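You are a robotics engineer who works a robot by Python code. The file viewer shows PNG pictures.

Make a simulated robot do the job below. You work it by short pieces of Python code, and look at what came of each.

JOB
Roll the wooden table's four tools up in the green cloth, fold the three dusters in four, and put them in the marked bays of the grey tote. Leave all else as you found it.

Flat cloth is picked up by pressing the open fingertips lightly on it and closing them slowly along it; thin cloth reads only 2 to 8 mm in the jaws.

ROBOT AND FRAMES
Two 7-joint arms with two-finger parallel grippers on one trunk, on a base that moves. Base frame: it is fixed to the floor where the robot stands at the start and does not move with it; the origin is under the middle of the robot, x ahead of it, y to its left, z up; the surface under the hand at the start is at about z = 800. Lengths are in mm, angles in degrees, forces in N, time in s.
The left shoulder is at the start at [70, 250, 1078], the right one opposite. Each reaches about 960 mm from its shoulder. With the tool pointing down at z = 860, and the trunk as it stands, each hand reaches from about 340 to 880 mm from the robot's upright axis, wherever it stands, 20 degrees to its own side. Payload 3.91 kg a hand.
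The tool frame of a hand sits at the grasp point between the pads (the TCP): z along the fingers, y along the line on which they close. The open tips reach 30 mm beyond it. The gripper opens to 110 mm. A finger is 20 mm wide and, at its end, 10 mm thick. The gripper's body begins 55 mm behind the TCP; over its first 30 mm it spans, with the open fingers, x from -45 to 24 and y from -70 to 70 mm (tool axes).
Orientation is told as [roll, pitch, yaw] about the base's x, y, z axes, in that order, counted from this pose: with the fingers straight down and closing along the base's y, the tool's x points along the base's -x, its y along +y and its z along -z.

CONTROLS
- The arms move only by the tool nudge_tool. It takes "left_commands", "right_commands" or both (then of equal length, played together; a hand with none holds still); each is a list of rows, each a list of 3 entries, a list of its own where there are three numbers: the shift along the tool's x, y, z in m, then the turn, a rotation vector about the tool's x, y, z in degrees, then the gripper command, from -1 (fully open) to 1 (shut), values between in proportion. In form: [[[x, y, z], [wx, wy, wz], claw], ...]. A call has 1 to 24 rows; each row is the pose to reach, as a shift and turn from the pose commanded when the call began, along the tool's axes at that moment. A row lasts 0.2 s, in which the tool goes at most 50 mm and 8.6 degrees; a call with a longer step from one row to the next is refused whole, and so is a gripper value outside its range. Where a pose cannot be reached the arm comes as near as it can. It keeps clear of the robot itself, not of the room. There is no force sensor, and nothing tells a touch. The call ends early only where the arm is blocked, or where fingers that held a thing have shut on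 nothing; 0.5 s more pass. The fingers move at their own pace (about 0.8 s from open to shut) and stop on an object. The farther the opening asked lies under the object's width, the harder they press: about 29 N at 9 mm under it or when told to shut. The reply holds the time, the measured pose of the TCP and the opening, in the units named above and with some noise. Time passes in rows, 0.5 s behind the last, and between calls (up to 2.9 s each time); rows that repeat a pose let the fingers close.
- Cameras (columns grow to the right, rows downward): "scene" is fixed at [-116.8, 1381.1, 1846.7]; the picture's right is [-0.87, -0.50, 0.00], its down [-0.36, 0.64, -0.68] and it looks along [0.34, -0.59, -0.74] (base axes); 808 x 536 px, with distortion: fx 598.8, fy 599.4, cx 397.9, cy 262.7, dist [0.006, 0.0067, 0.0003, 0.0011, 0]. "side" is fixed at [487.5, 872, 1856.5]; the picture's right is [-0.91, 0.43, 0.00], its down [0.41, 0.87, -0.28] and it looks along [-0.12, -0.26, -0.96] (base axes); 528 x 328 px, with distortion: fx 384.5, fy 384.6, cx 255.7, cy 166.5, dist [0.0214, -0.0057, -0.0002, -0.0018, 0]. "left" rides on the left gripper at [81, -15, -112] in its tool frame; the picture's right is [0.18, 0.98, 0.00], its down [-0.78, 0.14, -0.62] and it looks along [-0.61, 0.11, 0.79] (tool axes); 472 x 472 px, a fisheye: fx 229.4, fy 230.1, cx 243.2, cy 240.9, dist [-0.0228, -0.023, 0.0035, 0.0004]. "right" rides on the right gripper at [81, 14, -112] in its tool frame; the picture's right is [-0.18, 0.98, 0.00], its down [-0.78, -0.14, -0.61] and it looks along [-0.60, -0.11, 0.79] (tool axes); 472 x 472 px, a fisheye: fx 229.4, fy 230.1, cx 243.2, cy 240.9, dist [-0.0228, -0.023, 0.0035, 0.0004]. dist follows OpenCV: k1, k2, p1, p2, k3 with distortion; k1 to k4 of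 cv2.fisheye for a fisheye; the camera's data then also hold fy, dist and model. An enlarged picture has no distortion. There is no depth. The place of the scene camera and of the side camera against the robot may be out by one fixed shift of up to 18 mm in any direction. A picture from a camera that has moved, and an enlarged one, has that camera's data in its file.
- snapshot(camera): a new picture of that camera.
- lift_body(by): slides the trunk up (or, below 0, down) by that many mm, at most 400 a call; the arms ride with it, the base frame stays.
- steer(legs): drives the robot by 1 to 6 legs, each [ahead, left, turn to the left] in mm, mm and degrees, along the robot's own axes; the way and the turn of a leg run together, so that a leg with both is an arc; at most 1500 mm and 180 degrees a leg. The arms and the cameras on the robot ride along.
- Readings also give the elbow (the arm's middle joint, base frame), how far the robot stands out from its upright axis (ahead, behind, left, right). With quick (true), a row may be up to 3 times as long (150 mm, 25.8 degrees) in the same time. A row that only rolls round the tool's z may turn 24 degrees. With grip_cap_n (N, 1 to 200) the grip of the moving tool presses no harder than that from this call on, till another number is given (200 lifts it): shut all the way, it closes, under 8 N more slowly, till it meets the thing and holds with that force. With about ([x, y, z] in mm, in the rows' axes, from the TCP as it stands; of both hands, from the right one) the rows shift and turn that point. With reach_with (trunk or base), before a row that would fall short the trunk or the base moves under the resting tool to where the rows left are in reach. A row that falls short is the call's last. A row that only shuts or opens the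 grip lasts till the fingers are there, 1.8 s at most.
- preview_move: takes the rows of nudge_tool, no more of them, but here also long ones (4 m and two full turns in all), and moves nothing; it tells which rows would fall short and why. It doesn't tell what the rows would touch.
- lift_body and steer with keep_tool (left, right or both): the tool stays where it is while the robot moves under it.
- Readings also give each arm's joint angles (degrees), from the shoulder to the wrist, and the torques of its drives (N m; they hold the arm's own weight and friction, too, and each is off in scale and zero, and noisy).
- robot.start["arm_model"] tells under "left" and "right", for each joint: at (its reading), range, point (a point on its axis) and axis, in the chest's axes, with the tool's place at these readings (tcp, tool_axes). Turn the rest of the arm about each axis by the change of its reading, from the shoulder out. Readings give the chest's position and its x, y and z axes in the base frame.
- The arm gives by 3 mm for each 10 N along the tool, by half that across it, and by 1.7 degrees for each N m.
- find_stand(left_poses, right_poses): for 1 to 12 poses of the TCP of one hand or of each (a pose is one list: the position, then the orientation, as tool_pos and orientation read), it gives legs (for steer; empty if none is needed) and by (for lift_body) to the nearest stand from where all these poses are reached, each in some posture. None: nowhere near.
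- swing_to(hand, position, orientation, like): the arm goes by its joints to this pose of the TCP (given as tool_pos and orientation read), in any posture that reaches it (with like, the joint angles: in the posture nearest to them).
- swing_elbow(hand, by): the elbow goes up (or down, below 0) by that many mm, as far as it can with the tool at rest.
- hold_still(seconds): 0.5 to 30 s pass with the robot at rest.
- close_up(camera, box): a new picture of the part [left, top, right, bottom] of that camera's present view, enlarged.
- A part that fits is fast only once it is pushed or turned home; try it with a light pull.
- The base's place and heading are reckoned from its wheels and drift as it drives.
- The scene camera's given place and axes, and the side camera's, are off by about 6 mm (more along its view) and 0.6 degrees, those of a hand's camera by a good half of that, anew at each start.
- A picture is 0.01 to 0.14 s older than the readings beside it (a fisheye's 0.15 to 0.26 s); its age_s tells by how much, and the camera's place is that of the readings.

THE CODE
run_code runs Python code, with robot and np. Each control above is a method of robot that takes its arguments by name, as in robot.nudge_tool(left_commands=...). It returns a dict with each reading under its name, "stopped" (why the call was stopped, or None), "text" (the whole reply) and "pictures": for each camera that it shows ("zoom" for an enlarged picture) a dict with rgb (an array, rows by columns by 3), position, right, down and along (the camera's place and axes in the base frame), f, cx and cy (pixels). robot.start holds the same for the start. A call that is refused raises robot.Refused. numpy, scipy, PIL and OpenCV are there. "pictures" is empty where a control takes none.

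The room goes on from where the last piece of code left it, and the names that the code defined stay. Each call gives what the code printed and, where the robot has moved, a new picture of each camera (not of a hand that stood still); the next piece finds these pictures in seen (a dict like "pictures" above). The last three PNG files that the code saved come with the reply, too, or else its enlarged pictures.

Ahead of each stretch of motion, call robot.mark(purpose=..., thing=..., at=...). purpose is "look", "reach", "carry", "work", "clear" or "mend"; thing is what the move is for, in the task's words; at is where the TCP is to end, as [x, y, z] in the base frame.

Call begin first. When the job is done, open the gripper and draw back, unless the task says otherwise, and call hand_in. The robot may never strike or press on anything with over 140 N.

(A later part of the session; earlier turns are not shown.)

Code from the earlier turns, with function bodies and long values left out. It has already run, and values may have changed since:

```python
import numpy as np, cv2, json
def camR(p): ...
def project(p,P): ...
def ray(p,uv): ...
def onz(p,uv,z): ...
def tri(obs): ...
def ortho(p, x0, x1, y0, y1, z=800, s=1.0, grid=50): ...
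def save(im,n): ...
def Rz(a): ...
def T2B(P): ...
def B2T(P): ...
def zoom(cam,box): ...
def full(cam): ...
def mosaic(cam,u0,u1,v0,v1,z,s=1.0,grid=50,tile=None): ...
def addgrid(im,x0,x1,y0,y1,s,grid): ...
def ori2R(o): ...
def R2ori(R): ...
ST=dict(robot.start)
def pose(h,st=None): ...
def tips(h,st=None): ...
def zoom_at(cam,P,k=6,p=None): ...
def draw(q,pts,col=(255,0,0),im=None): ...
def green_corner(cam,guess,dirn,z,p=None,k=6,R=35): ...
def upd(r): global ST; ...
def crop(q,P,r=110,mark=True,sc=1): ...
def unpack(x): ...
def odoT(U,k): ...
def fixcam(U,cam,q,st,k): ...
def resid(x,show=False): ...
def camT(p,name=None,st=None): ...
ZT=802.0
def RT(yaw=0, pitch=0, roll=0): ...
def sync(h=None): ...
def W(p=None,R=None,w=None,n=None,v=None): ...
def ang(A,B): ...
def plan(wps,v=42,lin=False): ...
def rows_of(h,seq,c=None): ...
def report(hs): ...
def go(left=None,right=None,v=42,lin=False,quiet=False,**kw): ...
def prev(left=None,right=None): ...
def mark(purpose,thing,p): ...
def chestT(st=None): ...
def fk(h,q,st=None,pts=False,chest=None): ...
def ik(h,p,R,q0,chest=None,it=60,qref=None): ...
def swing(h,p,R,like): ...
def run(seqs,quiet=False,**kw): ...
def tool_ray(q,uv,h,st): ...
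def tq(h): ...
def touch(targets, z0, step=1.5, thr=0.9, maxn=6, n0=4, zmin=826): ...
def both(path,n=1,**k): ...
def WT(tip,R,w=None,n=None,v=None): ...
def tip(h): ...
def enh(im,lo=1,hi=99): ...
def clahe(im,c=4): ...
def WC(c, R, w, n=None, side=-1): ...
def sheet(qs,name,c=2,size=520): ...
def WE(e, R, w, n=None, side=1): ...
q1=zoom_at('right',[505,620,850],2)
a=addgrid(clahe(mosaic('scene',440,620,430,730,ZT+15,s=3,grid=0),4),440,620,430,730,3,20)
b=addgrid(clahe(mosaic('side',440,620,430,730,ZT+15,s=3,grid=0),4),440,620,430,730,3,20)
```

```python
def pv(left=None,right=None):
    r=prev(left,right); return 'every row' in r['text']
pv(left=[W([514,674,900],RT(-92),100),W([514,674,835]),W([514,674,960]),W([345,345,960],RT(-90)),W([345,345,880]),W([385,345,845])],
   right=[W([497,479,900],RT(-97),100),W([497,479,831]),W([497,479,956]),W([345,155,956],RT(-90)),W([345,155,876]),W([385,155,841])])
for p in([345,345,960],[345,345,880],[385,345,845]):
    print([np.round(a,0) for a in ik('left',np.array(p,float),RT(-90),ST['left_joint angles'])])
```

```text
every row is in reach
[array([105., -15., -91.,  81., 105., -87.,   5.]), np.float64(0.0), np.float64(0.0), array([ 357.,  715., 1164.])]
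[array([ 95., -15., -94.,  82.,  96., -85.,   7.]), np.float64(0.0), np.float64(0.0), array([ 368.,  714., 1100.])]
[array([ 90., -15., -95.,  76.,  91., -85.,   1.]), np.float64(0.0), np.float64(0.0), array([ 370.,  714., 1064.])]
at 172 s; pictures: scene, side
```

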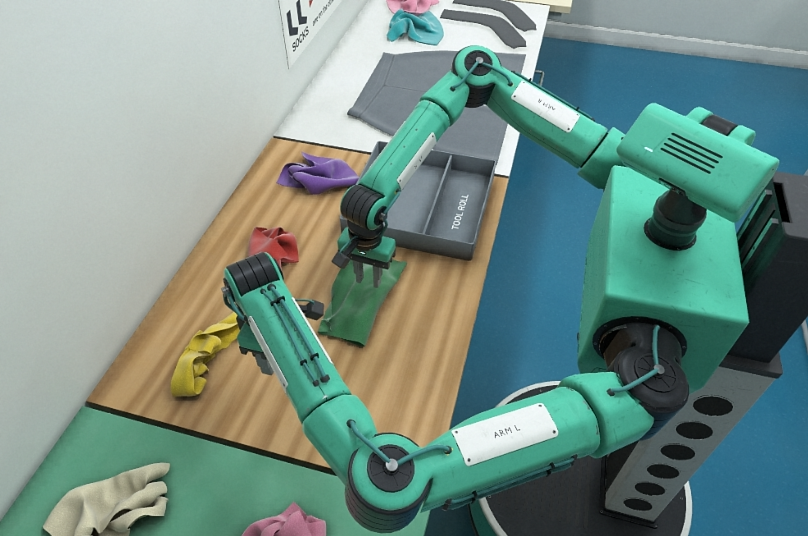

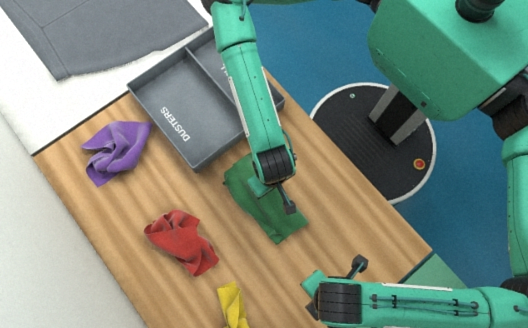

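```python
mark('reach','ends of the tool roll',[514,681,835])
go(left=[W([545,745,925],RT(-55),60),W([514,681,868],RT(-92),62)],right=[W([496,520,890],RT(-95),55),W([491,481,866],RT(-96),62)],quiet=True)
q1=zoom_at('left',[511,670,808],2.5); q2=zoom_at('right',[490,500,808],2.5); sheet([q1,q2],'a.png',c=3)
a=addgrid(clahe(mosaic('side',430,610,430,730,ZT+12,s=3,grid=0),4),430,610,430,730,3,20); save(a,'b.png')
```

```text
a.png offsets [  0 472]
at 176 s; pictures: scene, right, left, side, a.png, b.png
```

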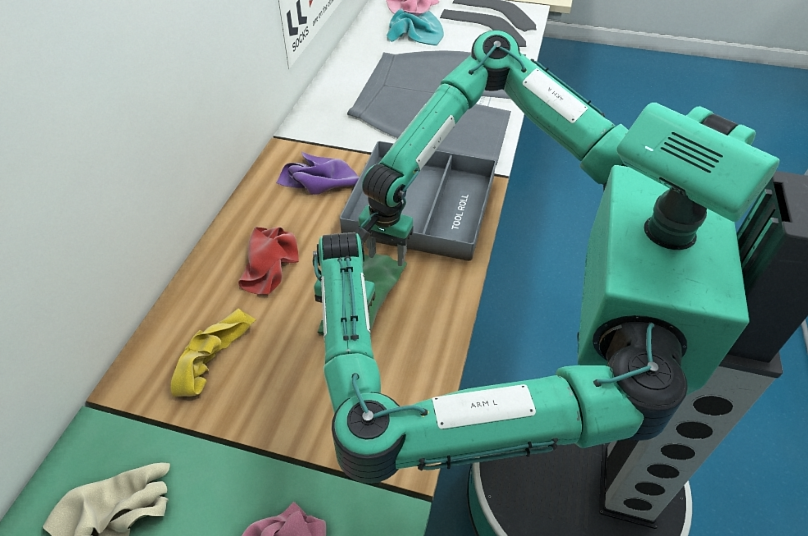

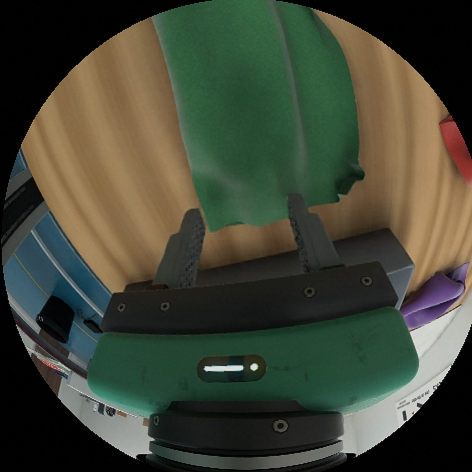

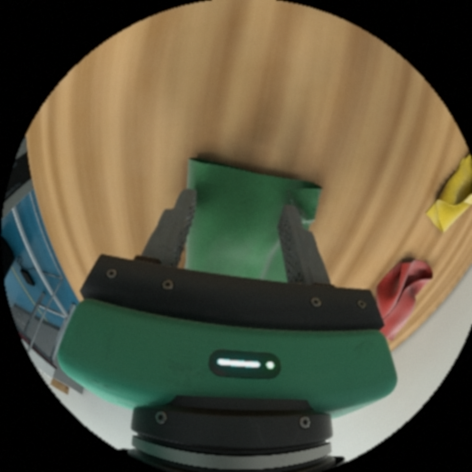

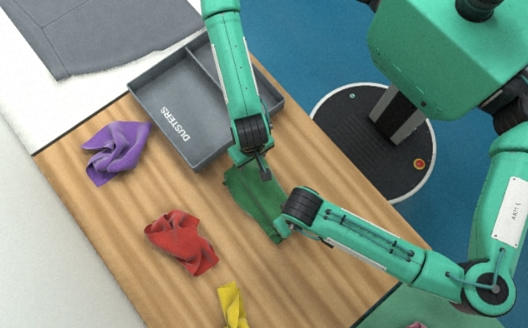

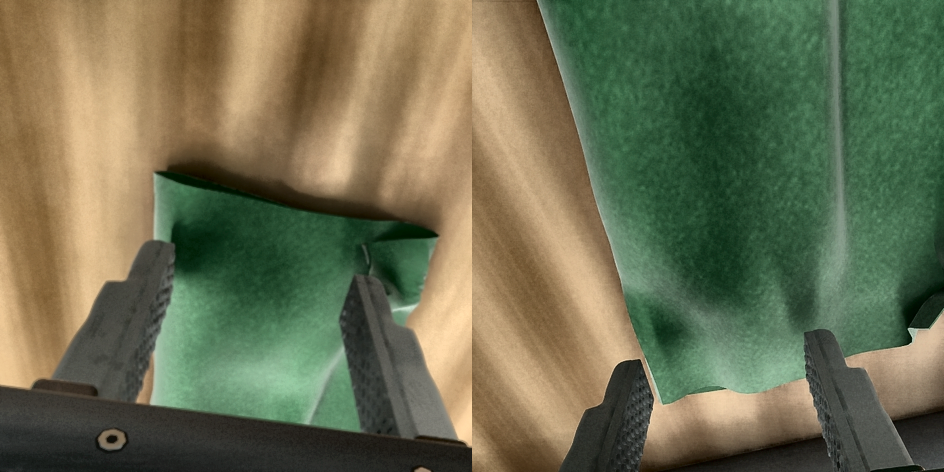

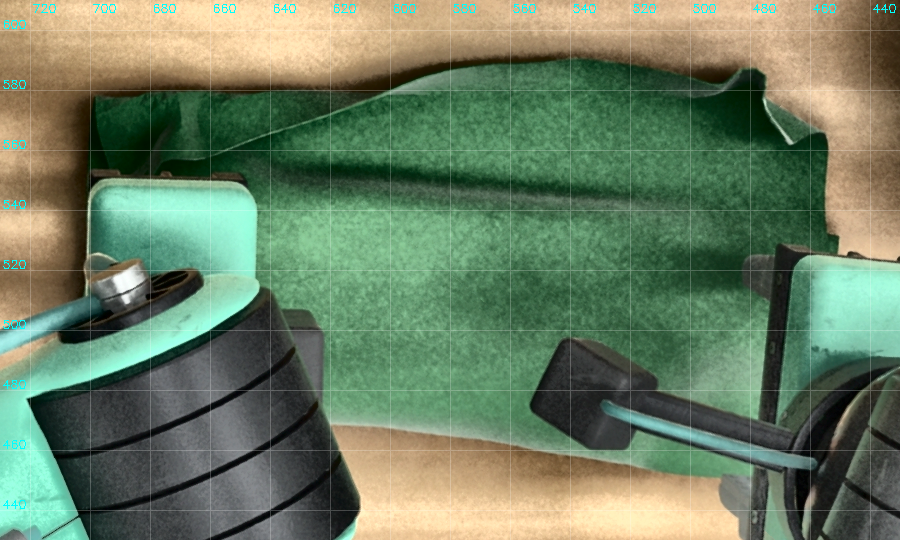

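```python
go(left=[W([515,682,846],n=2),W([515,682,834.5],n=2)],right=[W([492,480,842],n=2),W([492,480,830.3],n=2)])
q1=zoom_at('left',[511,670,808],2.5); q2=zoom_at('right',[490,500,808],2.5); sheet([q1,q2],'a.png',c=3)
```

```text
t 176.9 rows 4
  left: at [515.5 681.5 837. ] err [ 0.5 -0.5  2.5] ang 0.2 w 59.8 q [87.4, 28.4, -92.1, 95.3, 87.2, -86.9, -25.7] tq [24.25, 0.69, 9.81, 1.39, 0.04, -0.09, 0.02]
  right: at [492.1 479.4 832.5] err [ 0.1 -0.6  2.2] ang 0.3 w 60.7 q [108.4, 27.0, -120.7, 101.3, -77.2, 65.7, -16.6] tq [21.76, -2.21, 6.94, -1.53, -0.12, -0.07, 0.1]
a.png offsets [  0 472]
at 178 s; pictures: scene, right, left, side, a.png
```

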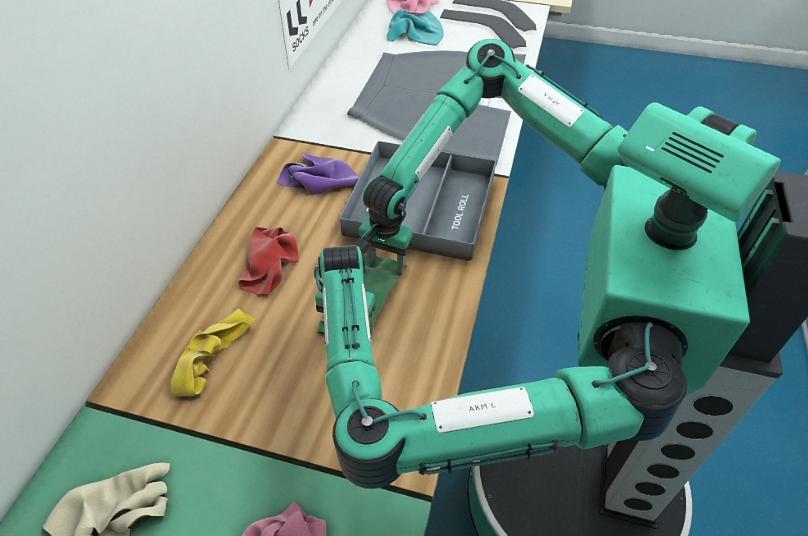

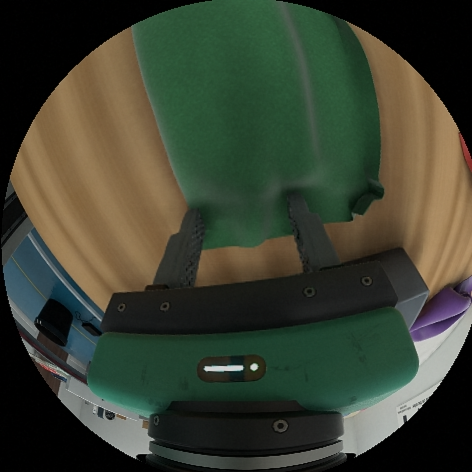

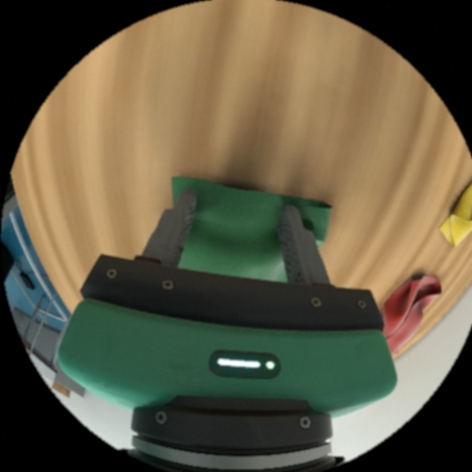

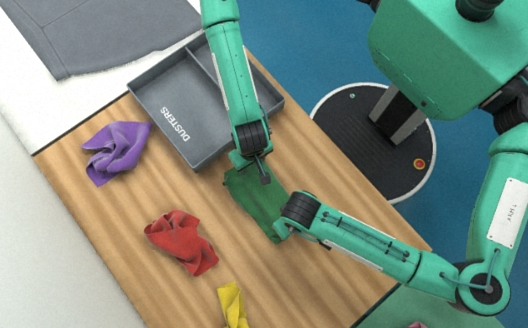

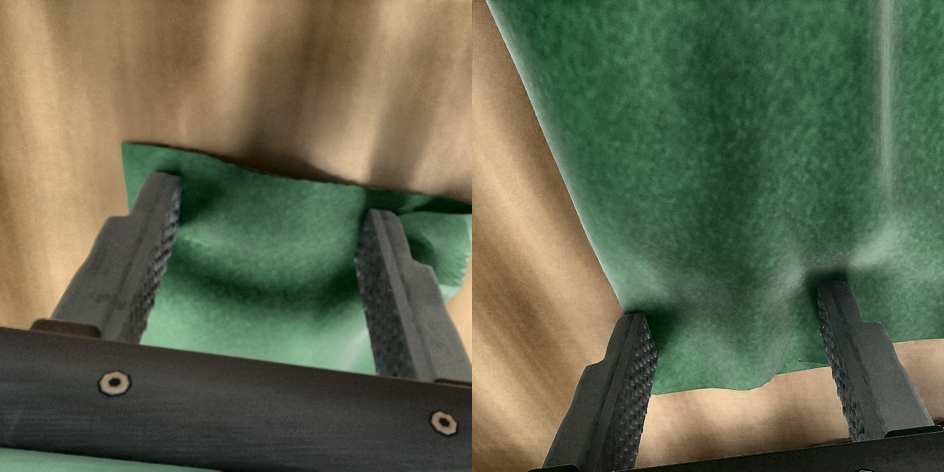

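```python
go(left=[W([515,679,834.7],w=0,n=6)],right=[W([492,482,830.3],w=0,n=6)],lin=True)
q1=zoom_at('left',[511,670,808],2.5); q2=zoom_at('right',[490,520,808],2); sheet([q1,q2],'a.png',c=3)
```

```text
t 181.3 rows 6
  left: at [515.6 678.  837.6] err [ 0.6 -1.   2.9] ang 0.3 w 4.0 q [87.4, 28.0, -91.9, 95.2, 86.9, -86.9, -25.3] tq [23.12, -0.19, 8.68, 1.54, 0.13, -0.51, 0.06]
  right: at [492.2 481.7 833.2] err [ 0.2 -0.3  2.9] ang 0.4 w 4.2 q [108.4, 26.9, -120.5, 101.5, -77.5, 65.5, -15.8] tq [20.51, -0.83, 5.86, -1.44, 0.01, 0.35, 0.08]
a.png offsets [  0 472]
at 181 s; pictures: scene, right, left, side, a.png
```

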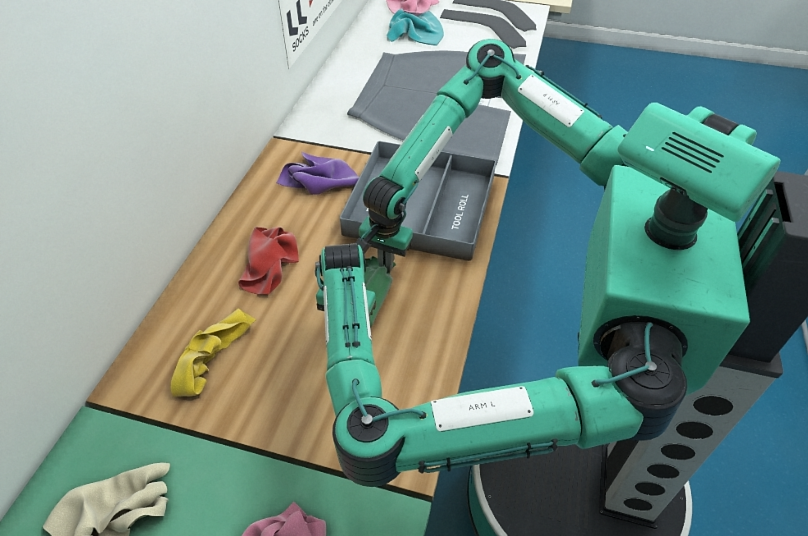

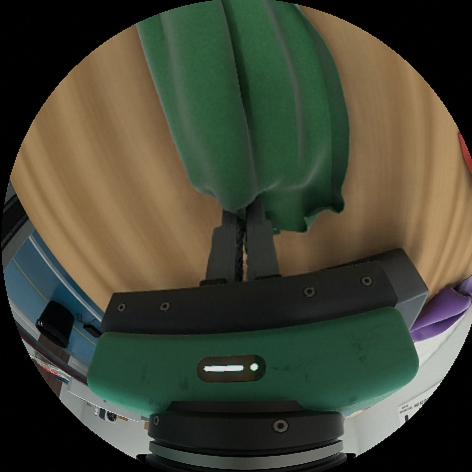

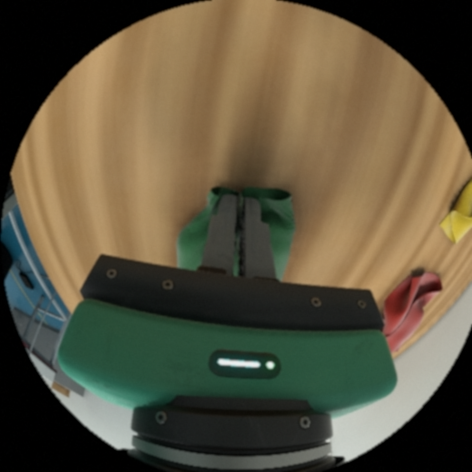

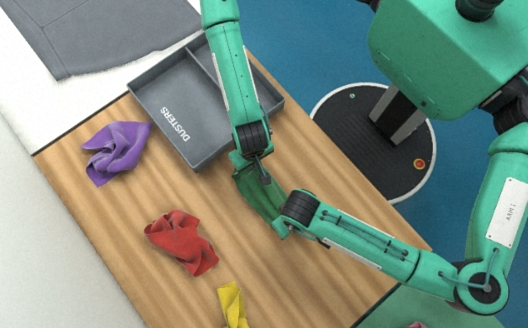

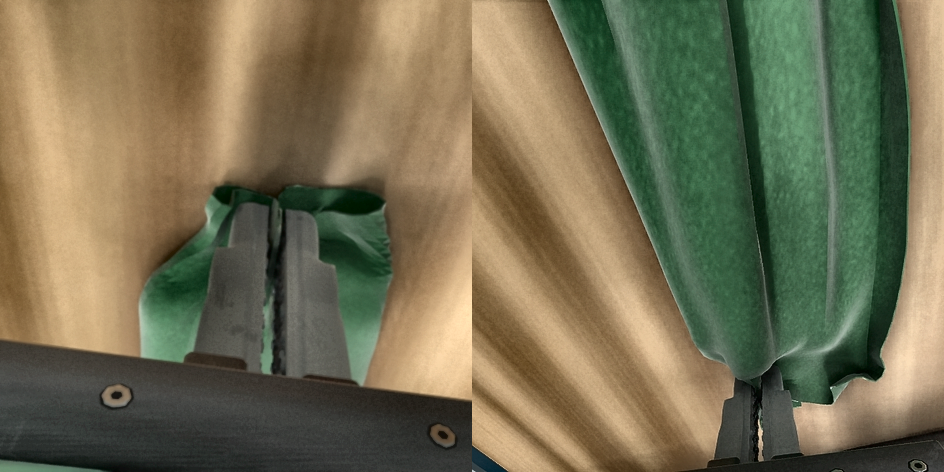

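```python
mark('carry','tool roll into its bay',[385,250,845])
go(left=[W([514,676,850],n=2),W([508,673,895],n=2)],right=[W([492,484,846],n=2),W([490,485,891],n=2)])
q1=zoom_at('left',[511,640,850],2); q2=zoom_at('right',[490,530,850],2); sheet([q1,q2],'a.png',c=3)
sheet([zoom_at('scene',[500,560,850],6),zoom_at('side',[500,580,850],4)],'b.png',c=3)
```

```text
t 183.2 rows 4
  left: at [508.7 672.5 895.9] err [ 0.7 -0.5  0.9] ang 0.3 w 3.8 q [91.5, 27.8, -88.7, 96.5, 91.1, -92.0, -23.9] tq [26.61, -0.75, 11.92, 0.85, 0.1, -0.15, 0.03]
  right: at [489.3 484.8 890.6] err [-0.7 -0.2 -0.4] ang 0.1 w 4.0 q [113.4, 27.6, -118.0, 102.1, -72.4, 70.1, -16.9] tq [23.56, -2.09, 8.76, -2.55, -0.06, 0.12, 0.13]
a.png offsets [  0 472]
b.png offsets [  0 808]
at 183 s; pictures: scene, right, left, side, a.png, b.png
```

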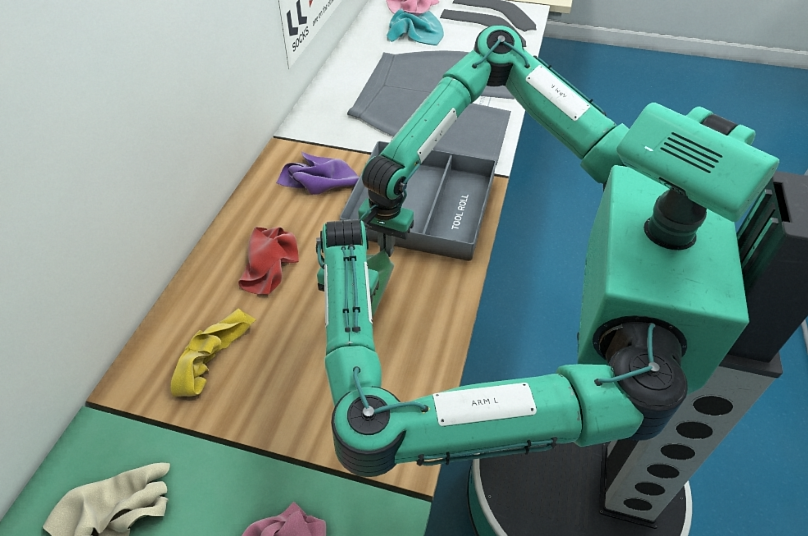

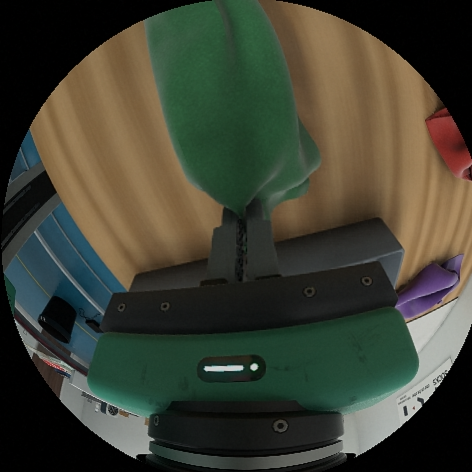

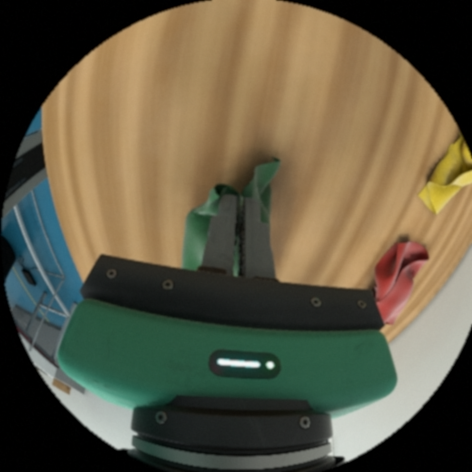

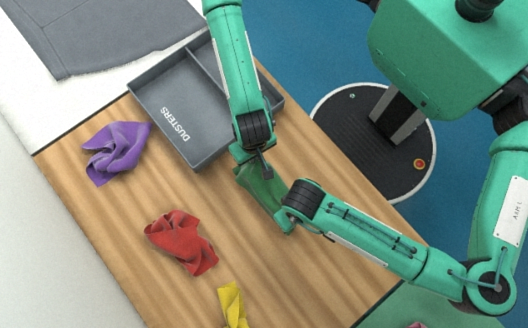

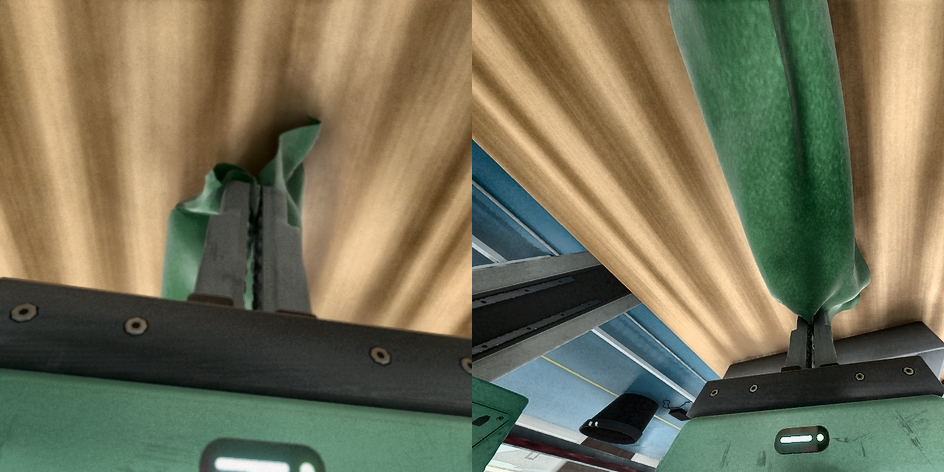

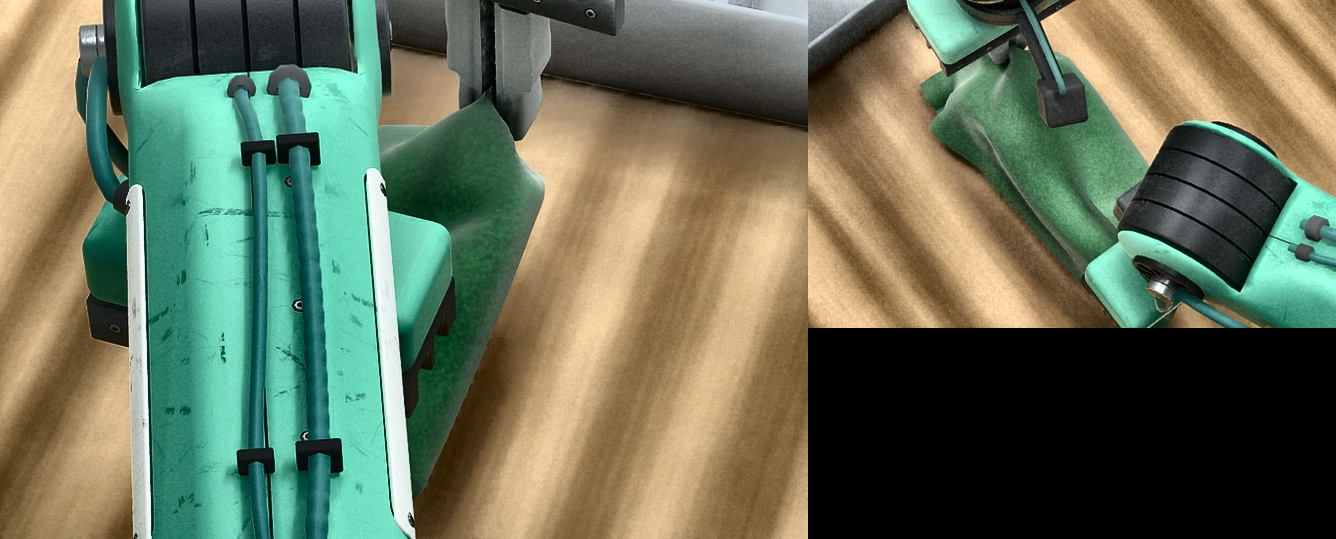

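```python
wl=[W([480,640,950],RT(-91),n=2),W([400,500,975],RT(-89)),W([353,360,968],RT(-87.5)),W([351,343,930],RT(-87),n=2),W([351,343,902],n=2)]
wr=[W([466,451,946],RT(-95),n=2),W([391,311,971],RT(-93)),W([350,171,964],RT(-91.5)),W([349,154,926],RT(-91),n=2),W([349,154,898],n=2)]
if pv(wl,wr):
    go(left=wl,right=wr,v=34)
    q1=zoom_at('left',[350,330,850],2); q2=zoom_at('right',[350,200,850],2); sheet([q1,q2],'a.png',c=3)
    sheet([zoom_at('scene',[350,250,850],5),zoom_at('side',[350,250,850],4)],'b.png',c=3)
```

```text
every row is in reach
t 188.0 rows 17
  left: at [351.1 342.3 901.9] err [ 0.1 -0.7 -0.1] ang 0.2 w 3.8 q [94.7, -15.2, -90.4, 81.3, 94.8, -89.0, 8.9] tq [22.58, 1.01, 11.5, 0.83, 0.08, -0.03, 0.04]
  right: at [349.3 154.1 896.8] err [ 0.3  0.1 -1.2] ang 0.4 w 4.0 q [124.9, 84.7, -122.9, 123.8, -86.3, 89.7, -50.3] tq [9.51, -10.83, 8.86, -0.45, 0.02, 0.05, 0.01]
a.png offsets [  0 472]
b.png offsets [  0 808]
at 188 s; pictures: scene, right, left, side, a.png, b.png
```

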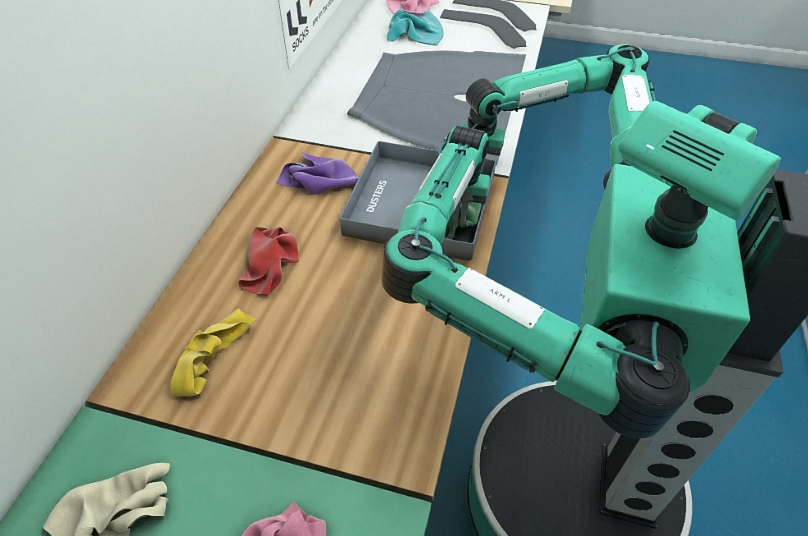

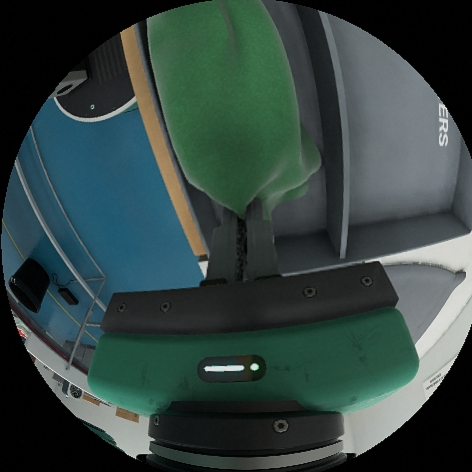

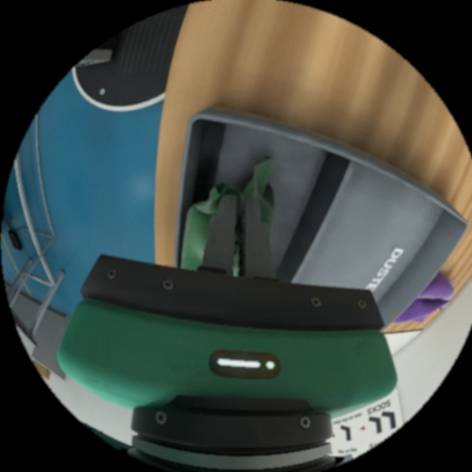

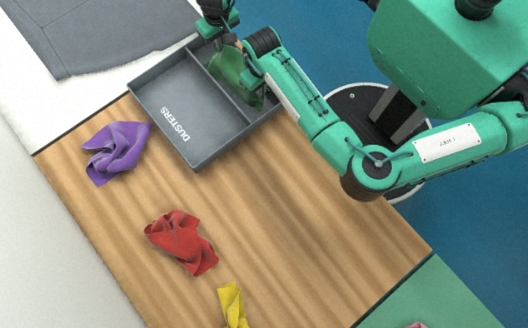

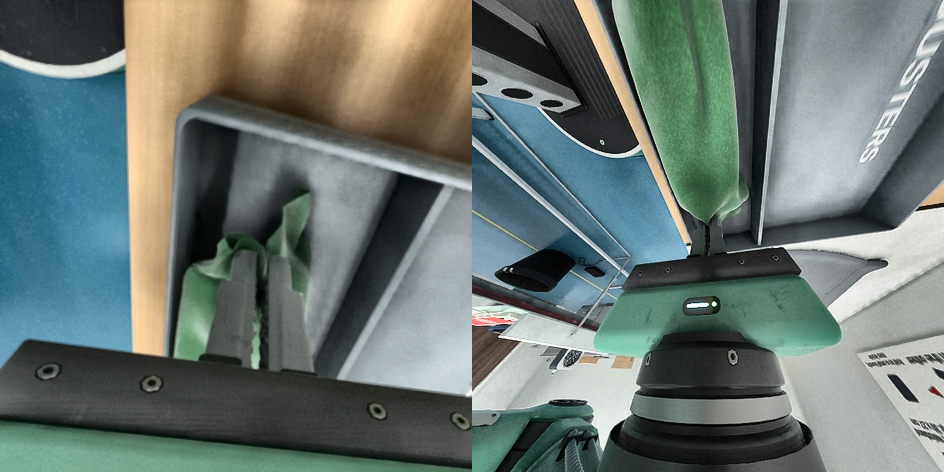

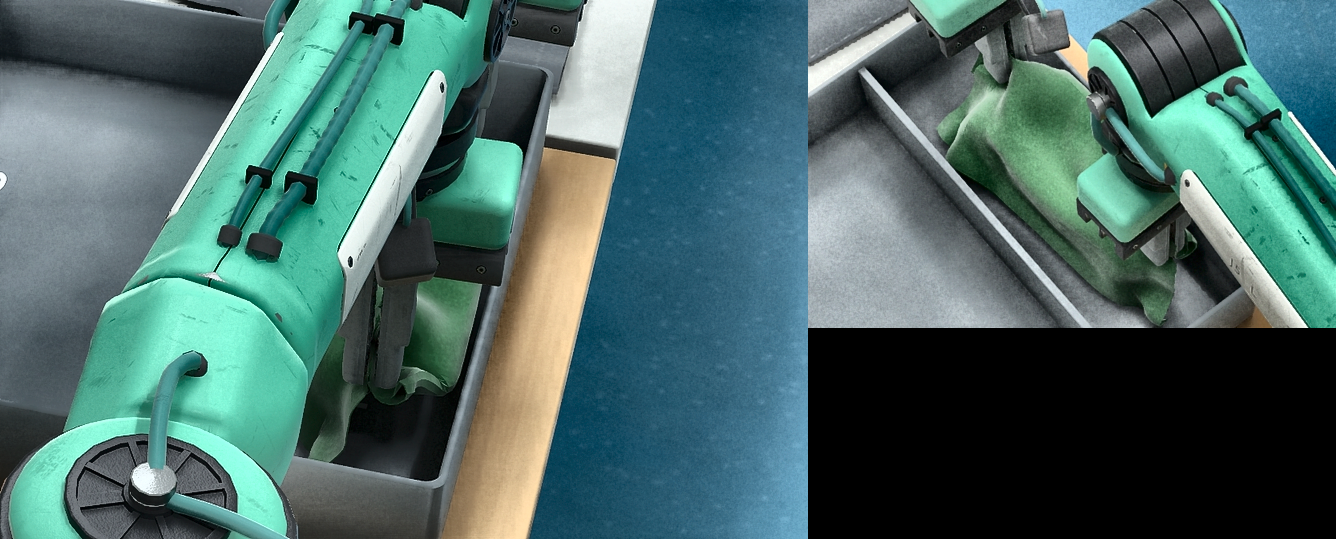

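```python
qa=zoom_at('side',[360,250,830],5); qb=zoom_at('scene',[360,350,830],6); qc=zoom_at('left',[365,360,830],4); qd=zoom_at('right',[375,190,830],3)
sheet([qa,qd],'a.png',c=3); sheet([qb,qc],'b.png',c=3)
save(addgrid(clahe(mosaic('side',290,440,100,400,822,s=3,grid=0),3),290,440,100,400,3,20),'m_l.png')
```

```text
a.png offsets [  0 528]
b.png offsets [  0 808]
at 188 s; pictures: a.png, b.png, m_l.png
```

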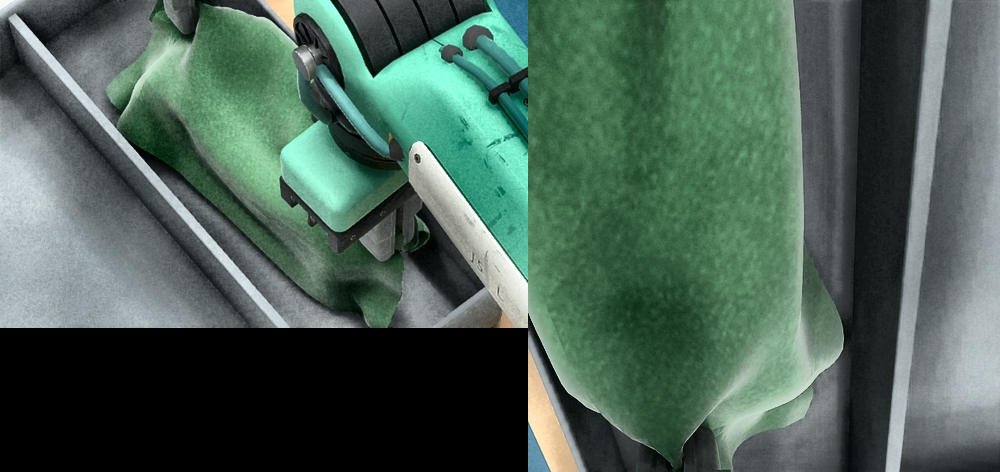

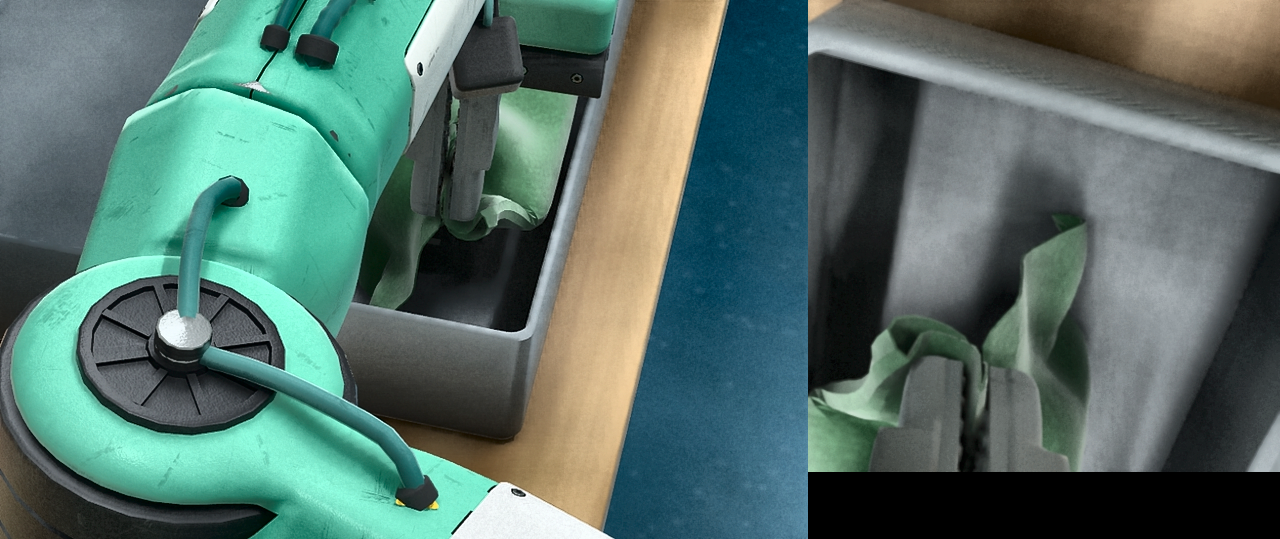

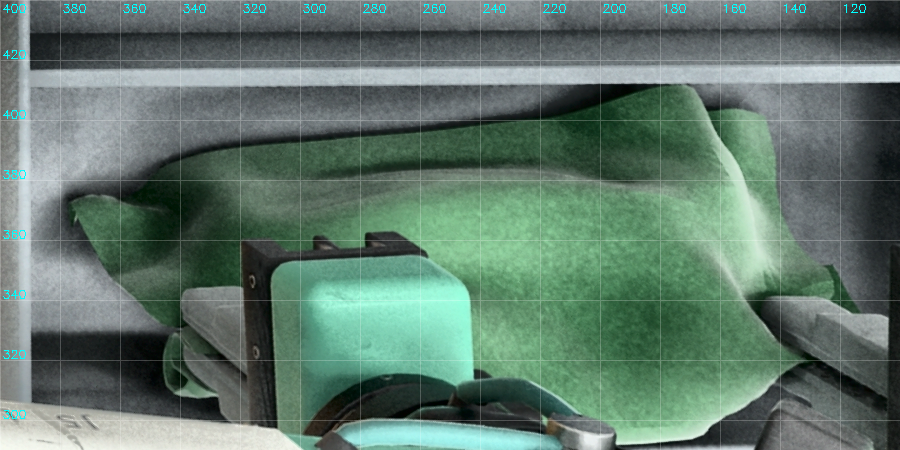

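```python
pp=[(351,0,862,-4),(362,0,853,-10),(374,0,843,-14),(378,1,834,-14),(375,4,822,-8)]
go(left=[WT([u,343+s,z],RT(-87,p),None,1 if i<3 else 2) for i,(u,s,z,p) in enumerate(pp)],right=[WT([u-2,154-s,z-4],RT(-91,p),None,1 if i<3 else 2) for i,(u,s,z,p) in enumerate(pp)])
qa=zoom_at('side',[360,250,820],5); qc=zoom_at('left',[365,360,820],3); qd=zoom_at('right',[375,190,820],2.5)
sheet([qa,qc,qd],'a.png',c=3)
```

```text
t 190.1 rows 7
  left: at [379.3 346.5 852. ] err [ 0.1 -0.5  0.3] ang 0.2 w 3.8 q [88.6, -14.9, -92.2, 73.6, 97.1, -88.1, 0.5] tq [23.88, -1.49, 11.3, 0.67, 0.31, -0.21, 0.03]
  right: at [377.7 150.6 846.9] err [ 0.5  0.6 -0.8] ang 0.0 w 4.0 q [115.3, 76.9, -123.3, 114.8, -83.9, 86.2, -52.8] tq [12.87, -8.04, 8.88, -0.57, -0.03, 0.23, 0.05]
a.png offsets [   0  528 1000]
at 190 s; pictures: scene, right, left, side, a.png
```

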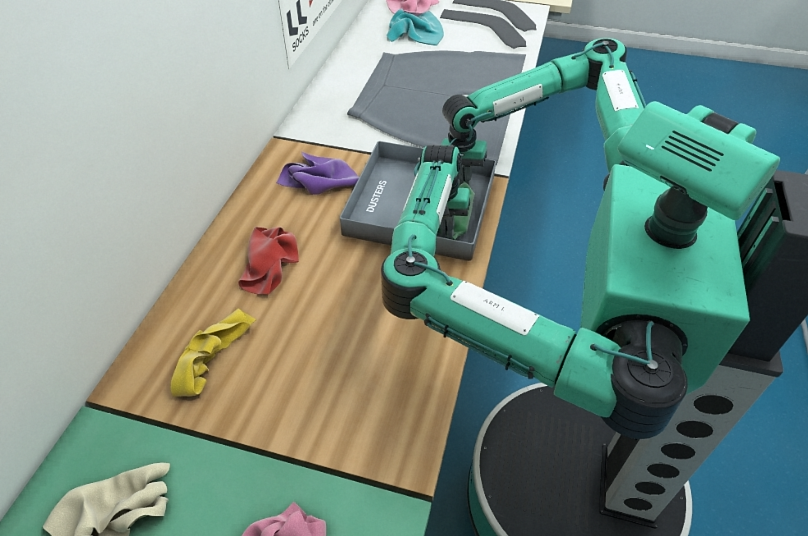

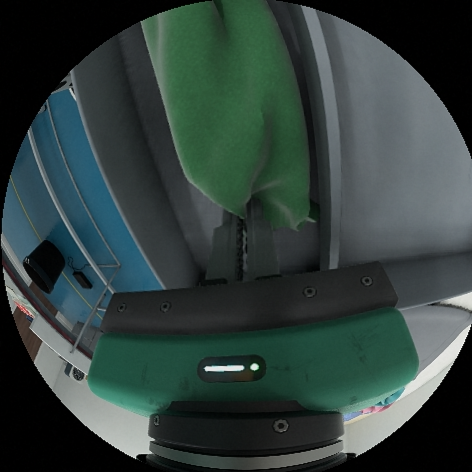

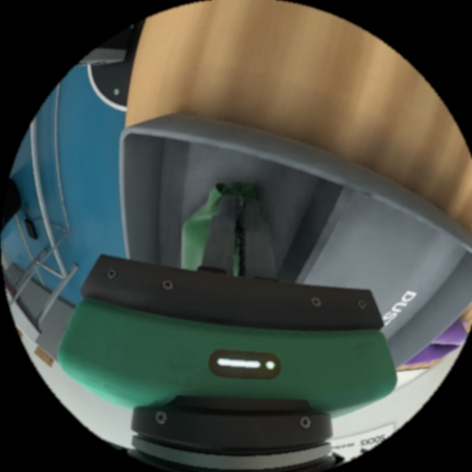

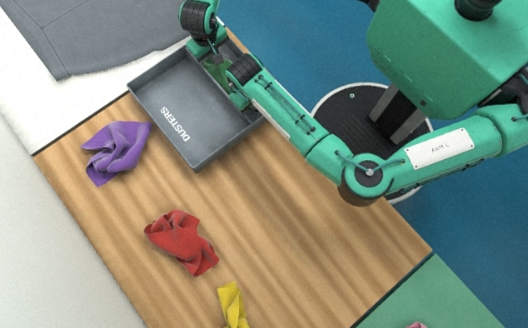

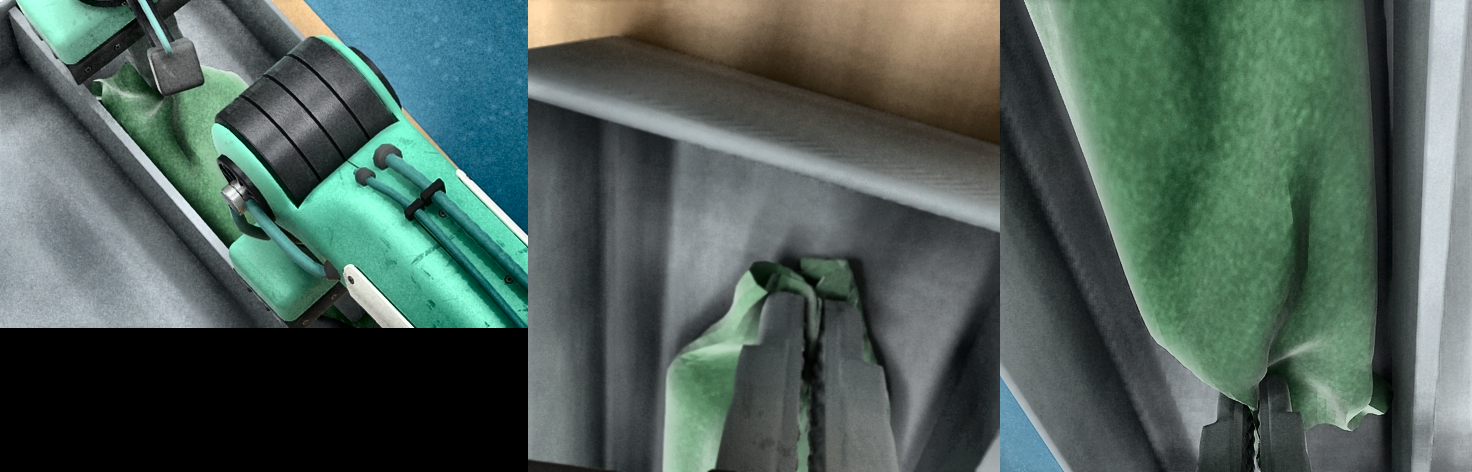

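```python
mark('clear','tool roll',[420,560,1000])
go(left=[W(w=30,n=2),W([379,349,925],RT(-87),30,n=2),W([420,470,990],RT(-60),40),W([500,700,1000],RT(-10),50)],right=[W(w=30,n=2),W([377,148,921],RT(-91),30,n=2),W([400,140,990],RT(-70),40),W([560,130,1010],RT(-20),50)])
save(addgrid(clahe(mosaic('side',290,440,90,410,822,s=3,grid=0),3),290,440,90,410,3,20),'m_l.png')
save(addgrid(clahe(mosaic('scene',290,440,90,410,822,s=3,grid=0),3),290,440,90,410,3,20),'a.png')
sheet([zoom_at('right',[370,220,820],4)],'b.png',c=3)
```

```text
t 194.5 rows 15
  left: at [500.4 699.6 999.8] err [ 0.4 -0.4 -0.2] ang 0.2 w 48.7 q [103.2, 31.1, -89.0, 96.9, 102.1, -96.1, 55.9] tq [25.52, -2.16, 11.16, -0.32, -0.01, -0.11, -0.02]
  right: at [ 560.6  131.1 1008.9] err [ 0.6  1.1 -1.1] ang 0.1 w 50.0 q [117.5, 56.6, -111.6, 80.0, -75.8, 94.3, -138.4] tq [19.94, -7.95, 9.07, -2.38, -0.04, 0.06, 0.13]
b.png offsets [0]
at 195 s; pictures: scene, right, left, side, m_l.png, a.png, b.png
```

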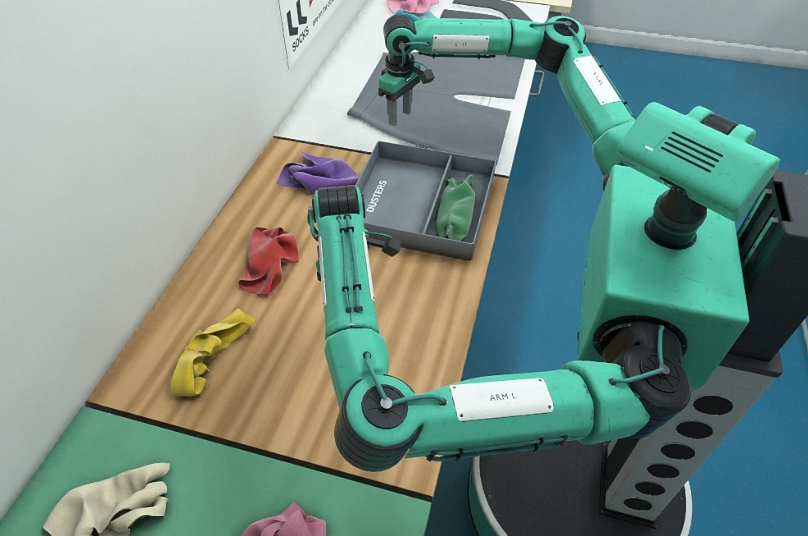

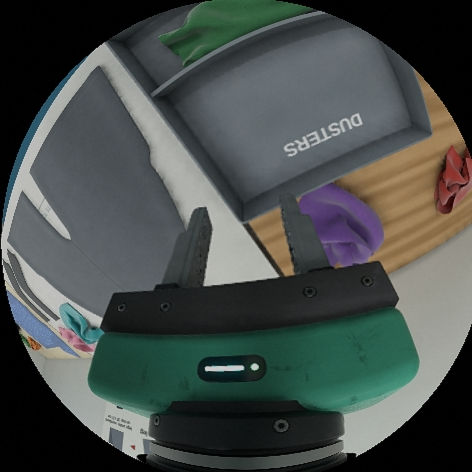

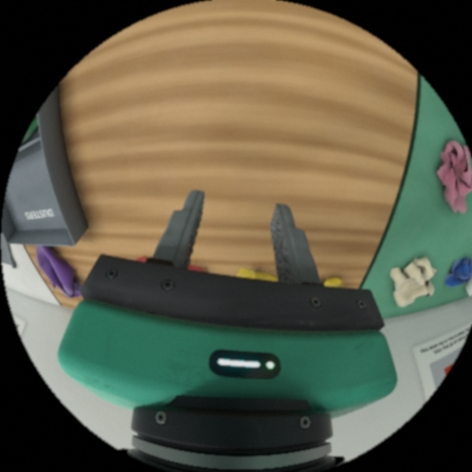

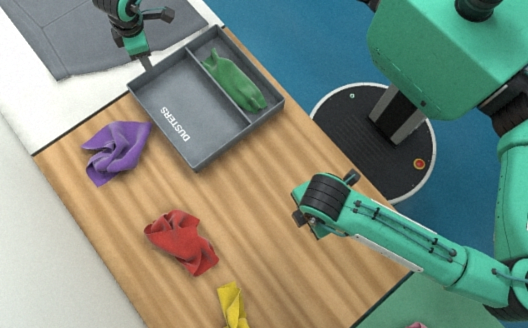

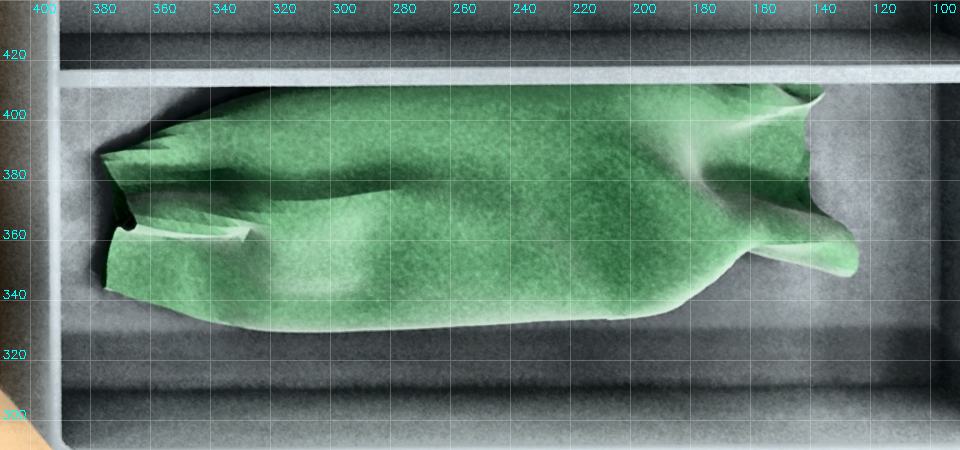

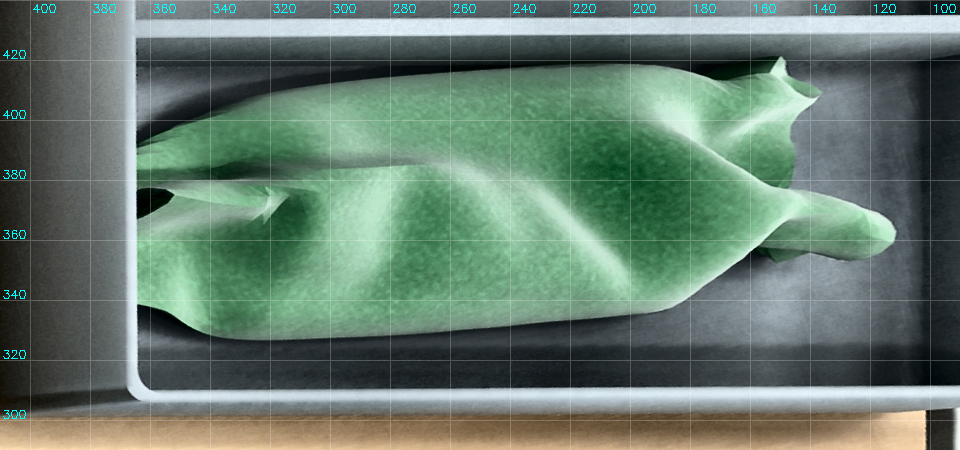

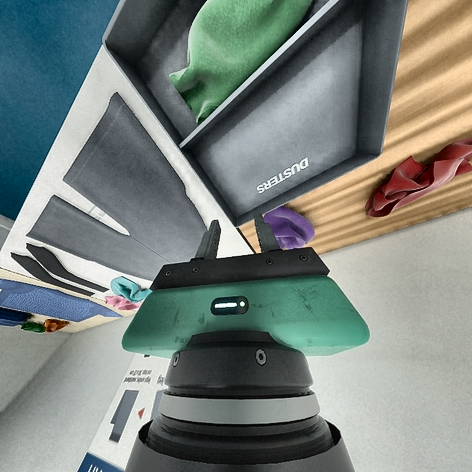

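```python
sheet([zoom_at('scene',[372,250,820],6),zoom_at('side',[372,250,820],5)],'a.png',c=1.5)
qs=[zoom_at('scene',[765,535,820],6),zoom_at('side',[765,535,820],4.5)]; sheet(qs,'b.png',c=1.5)
save(mosaic('side',660,880,400,660,820,s=4,grid=20),'m_l.png')
```

```text
a.png offsets [  0 808]
b.png offsets [  0 808]
at 195 s; pictures: a.png, b.png, m_l.png
```

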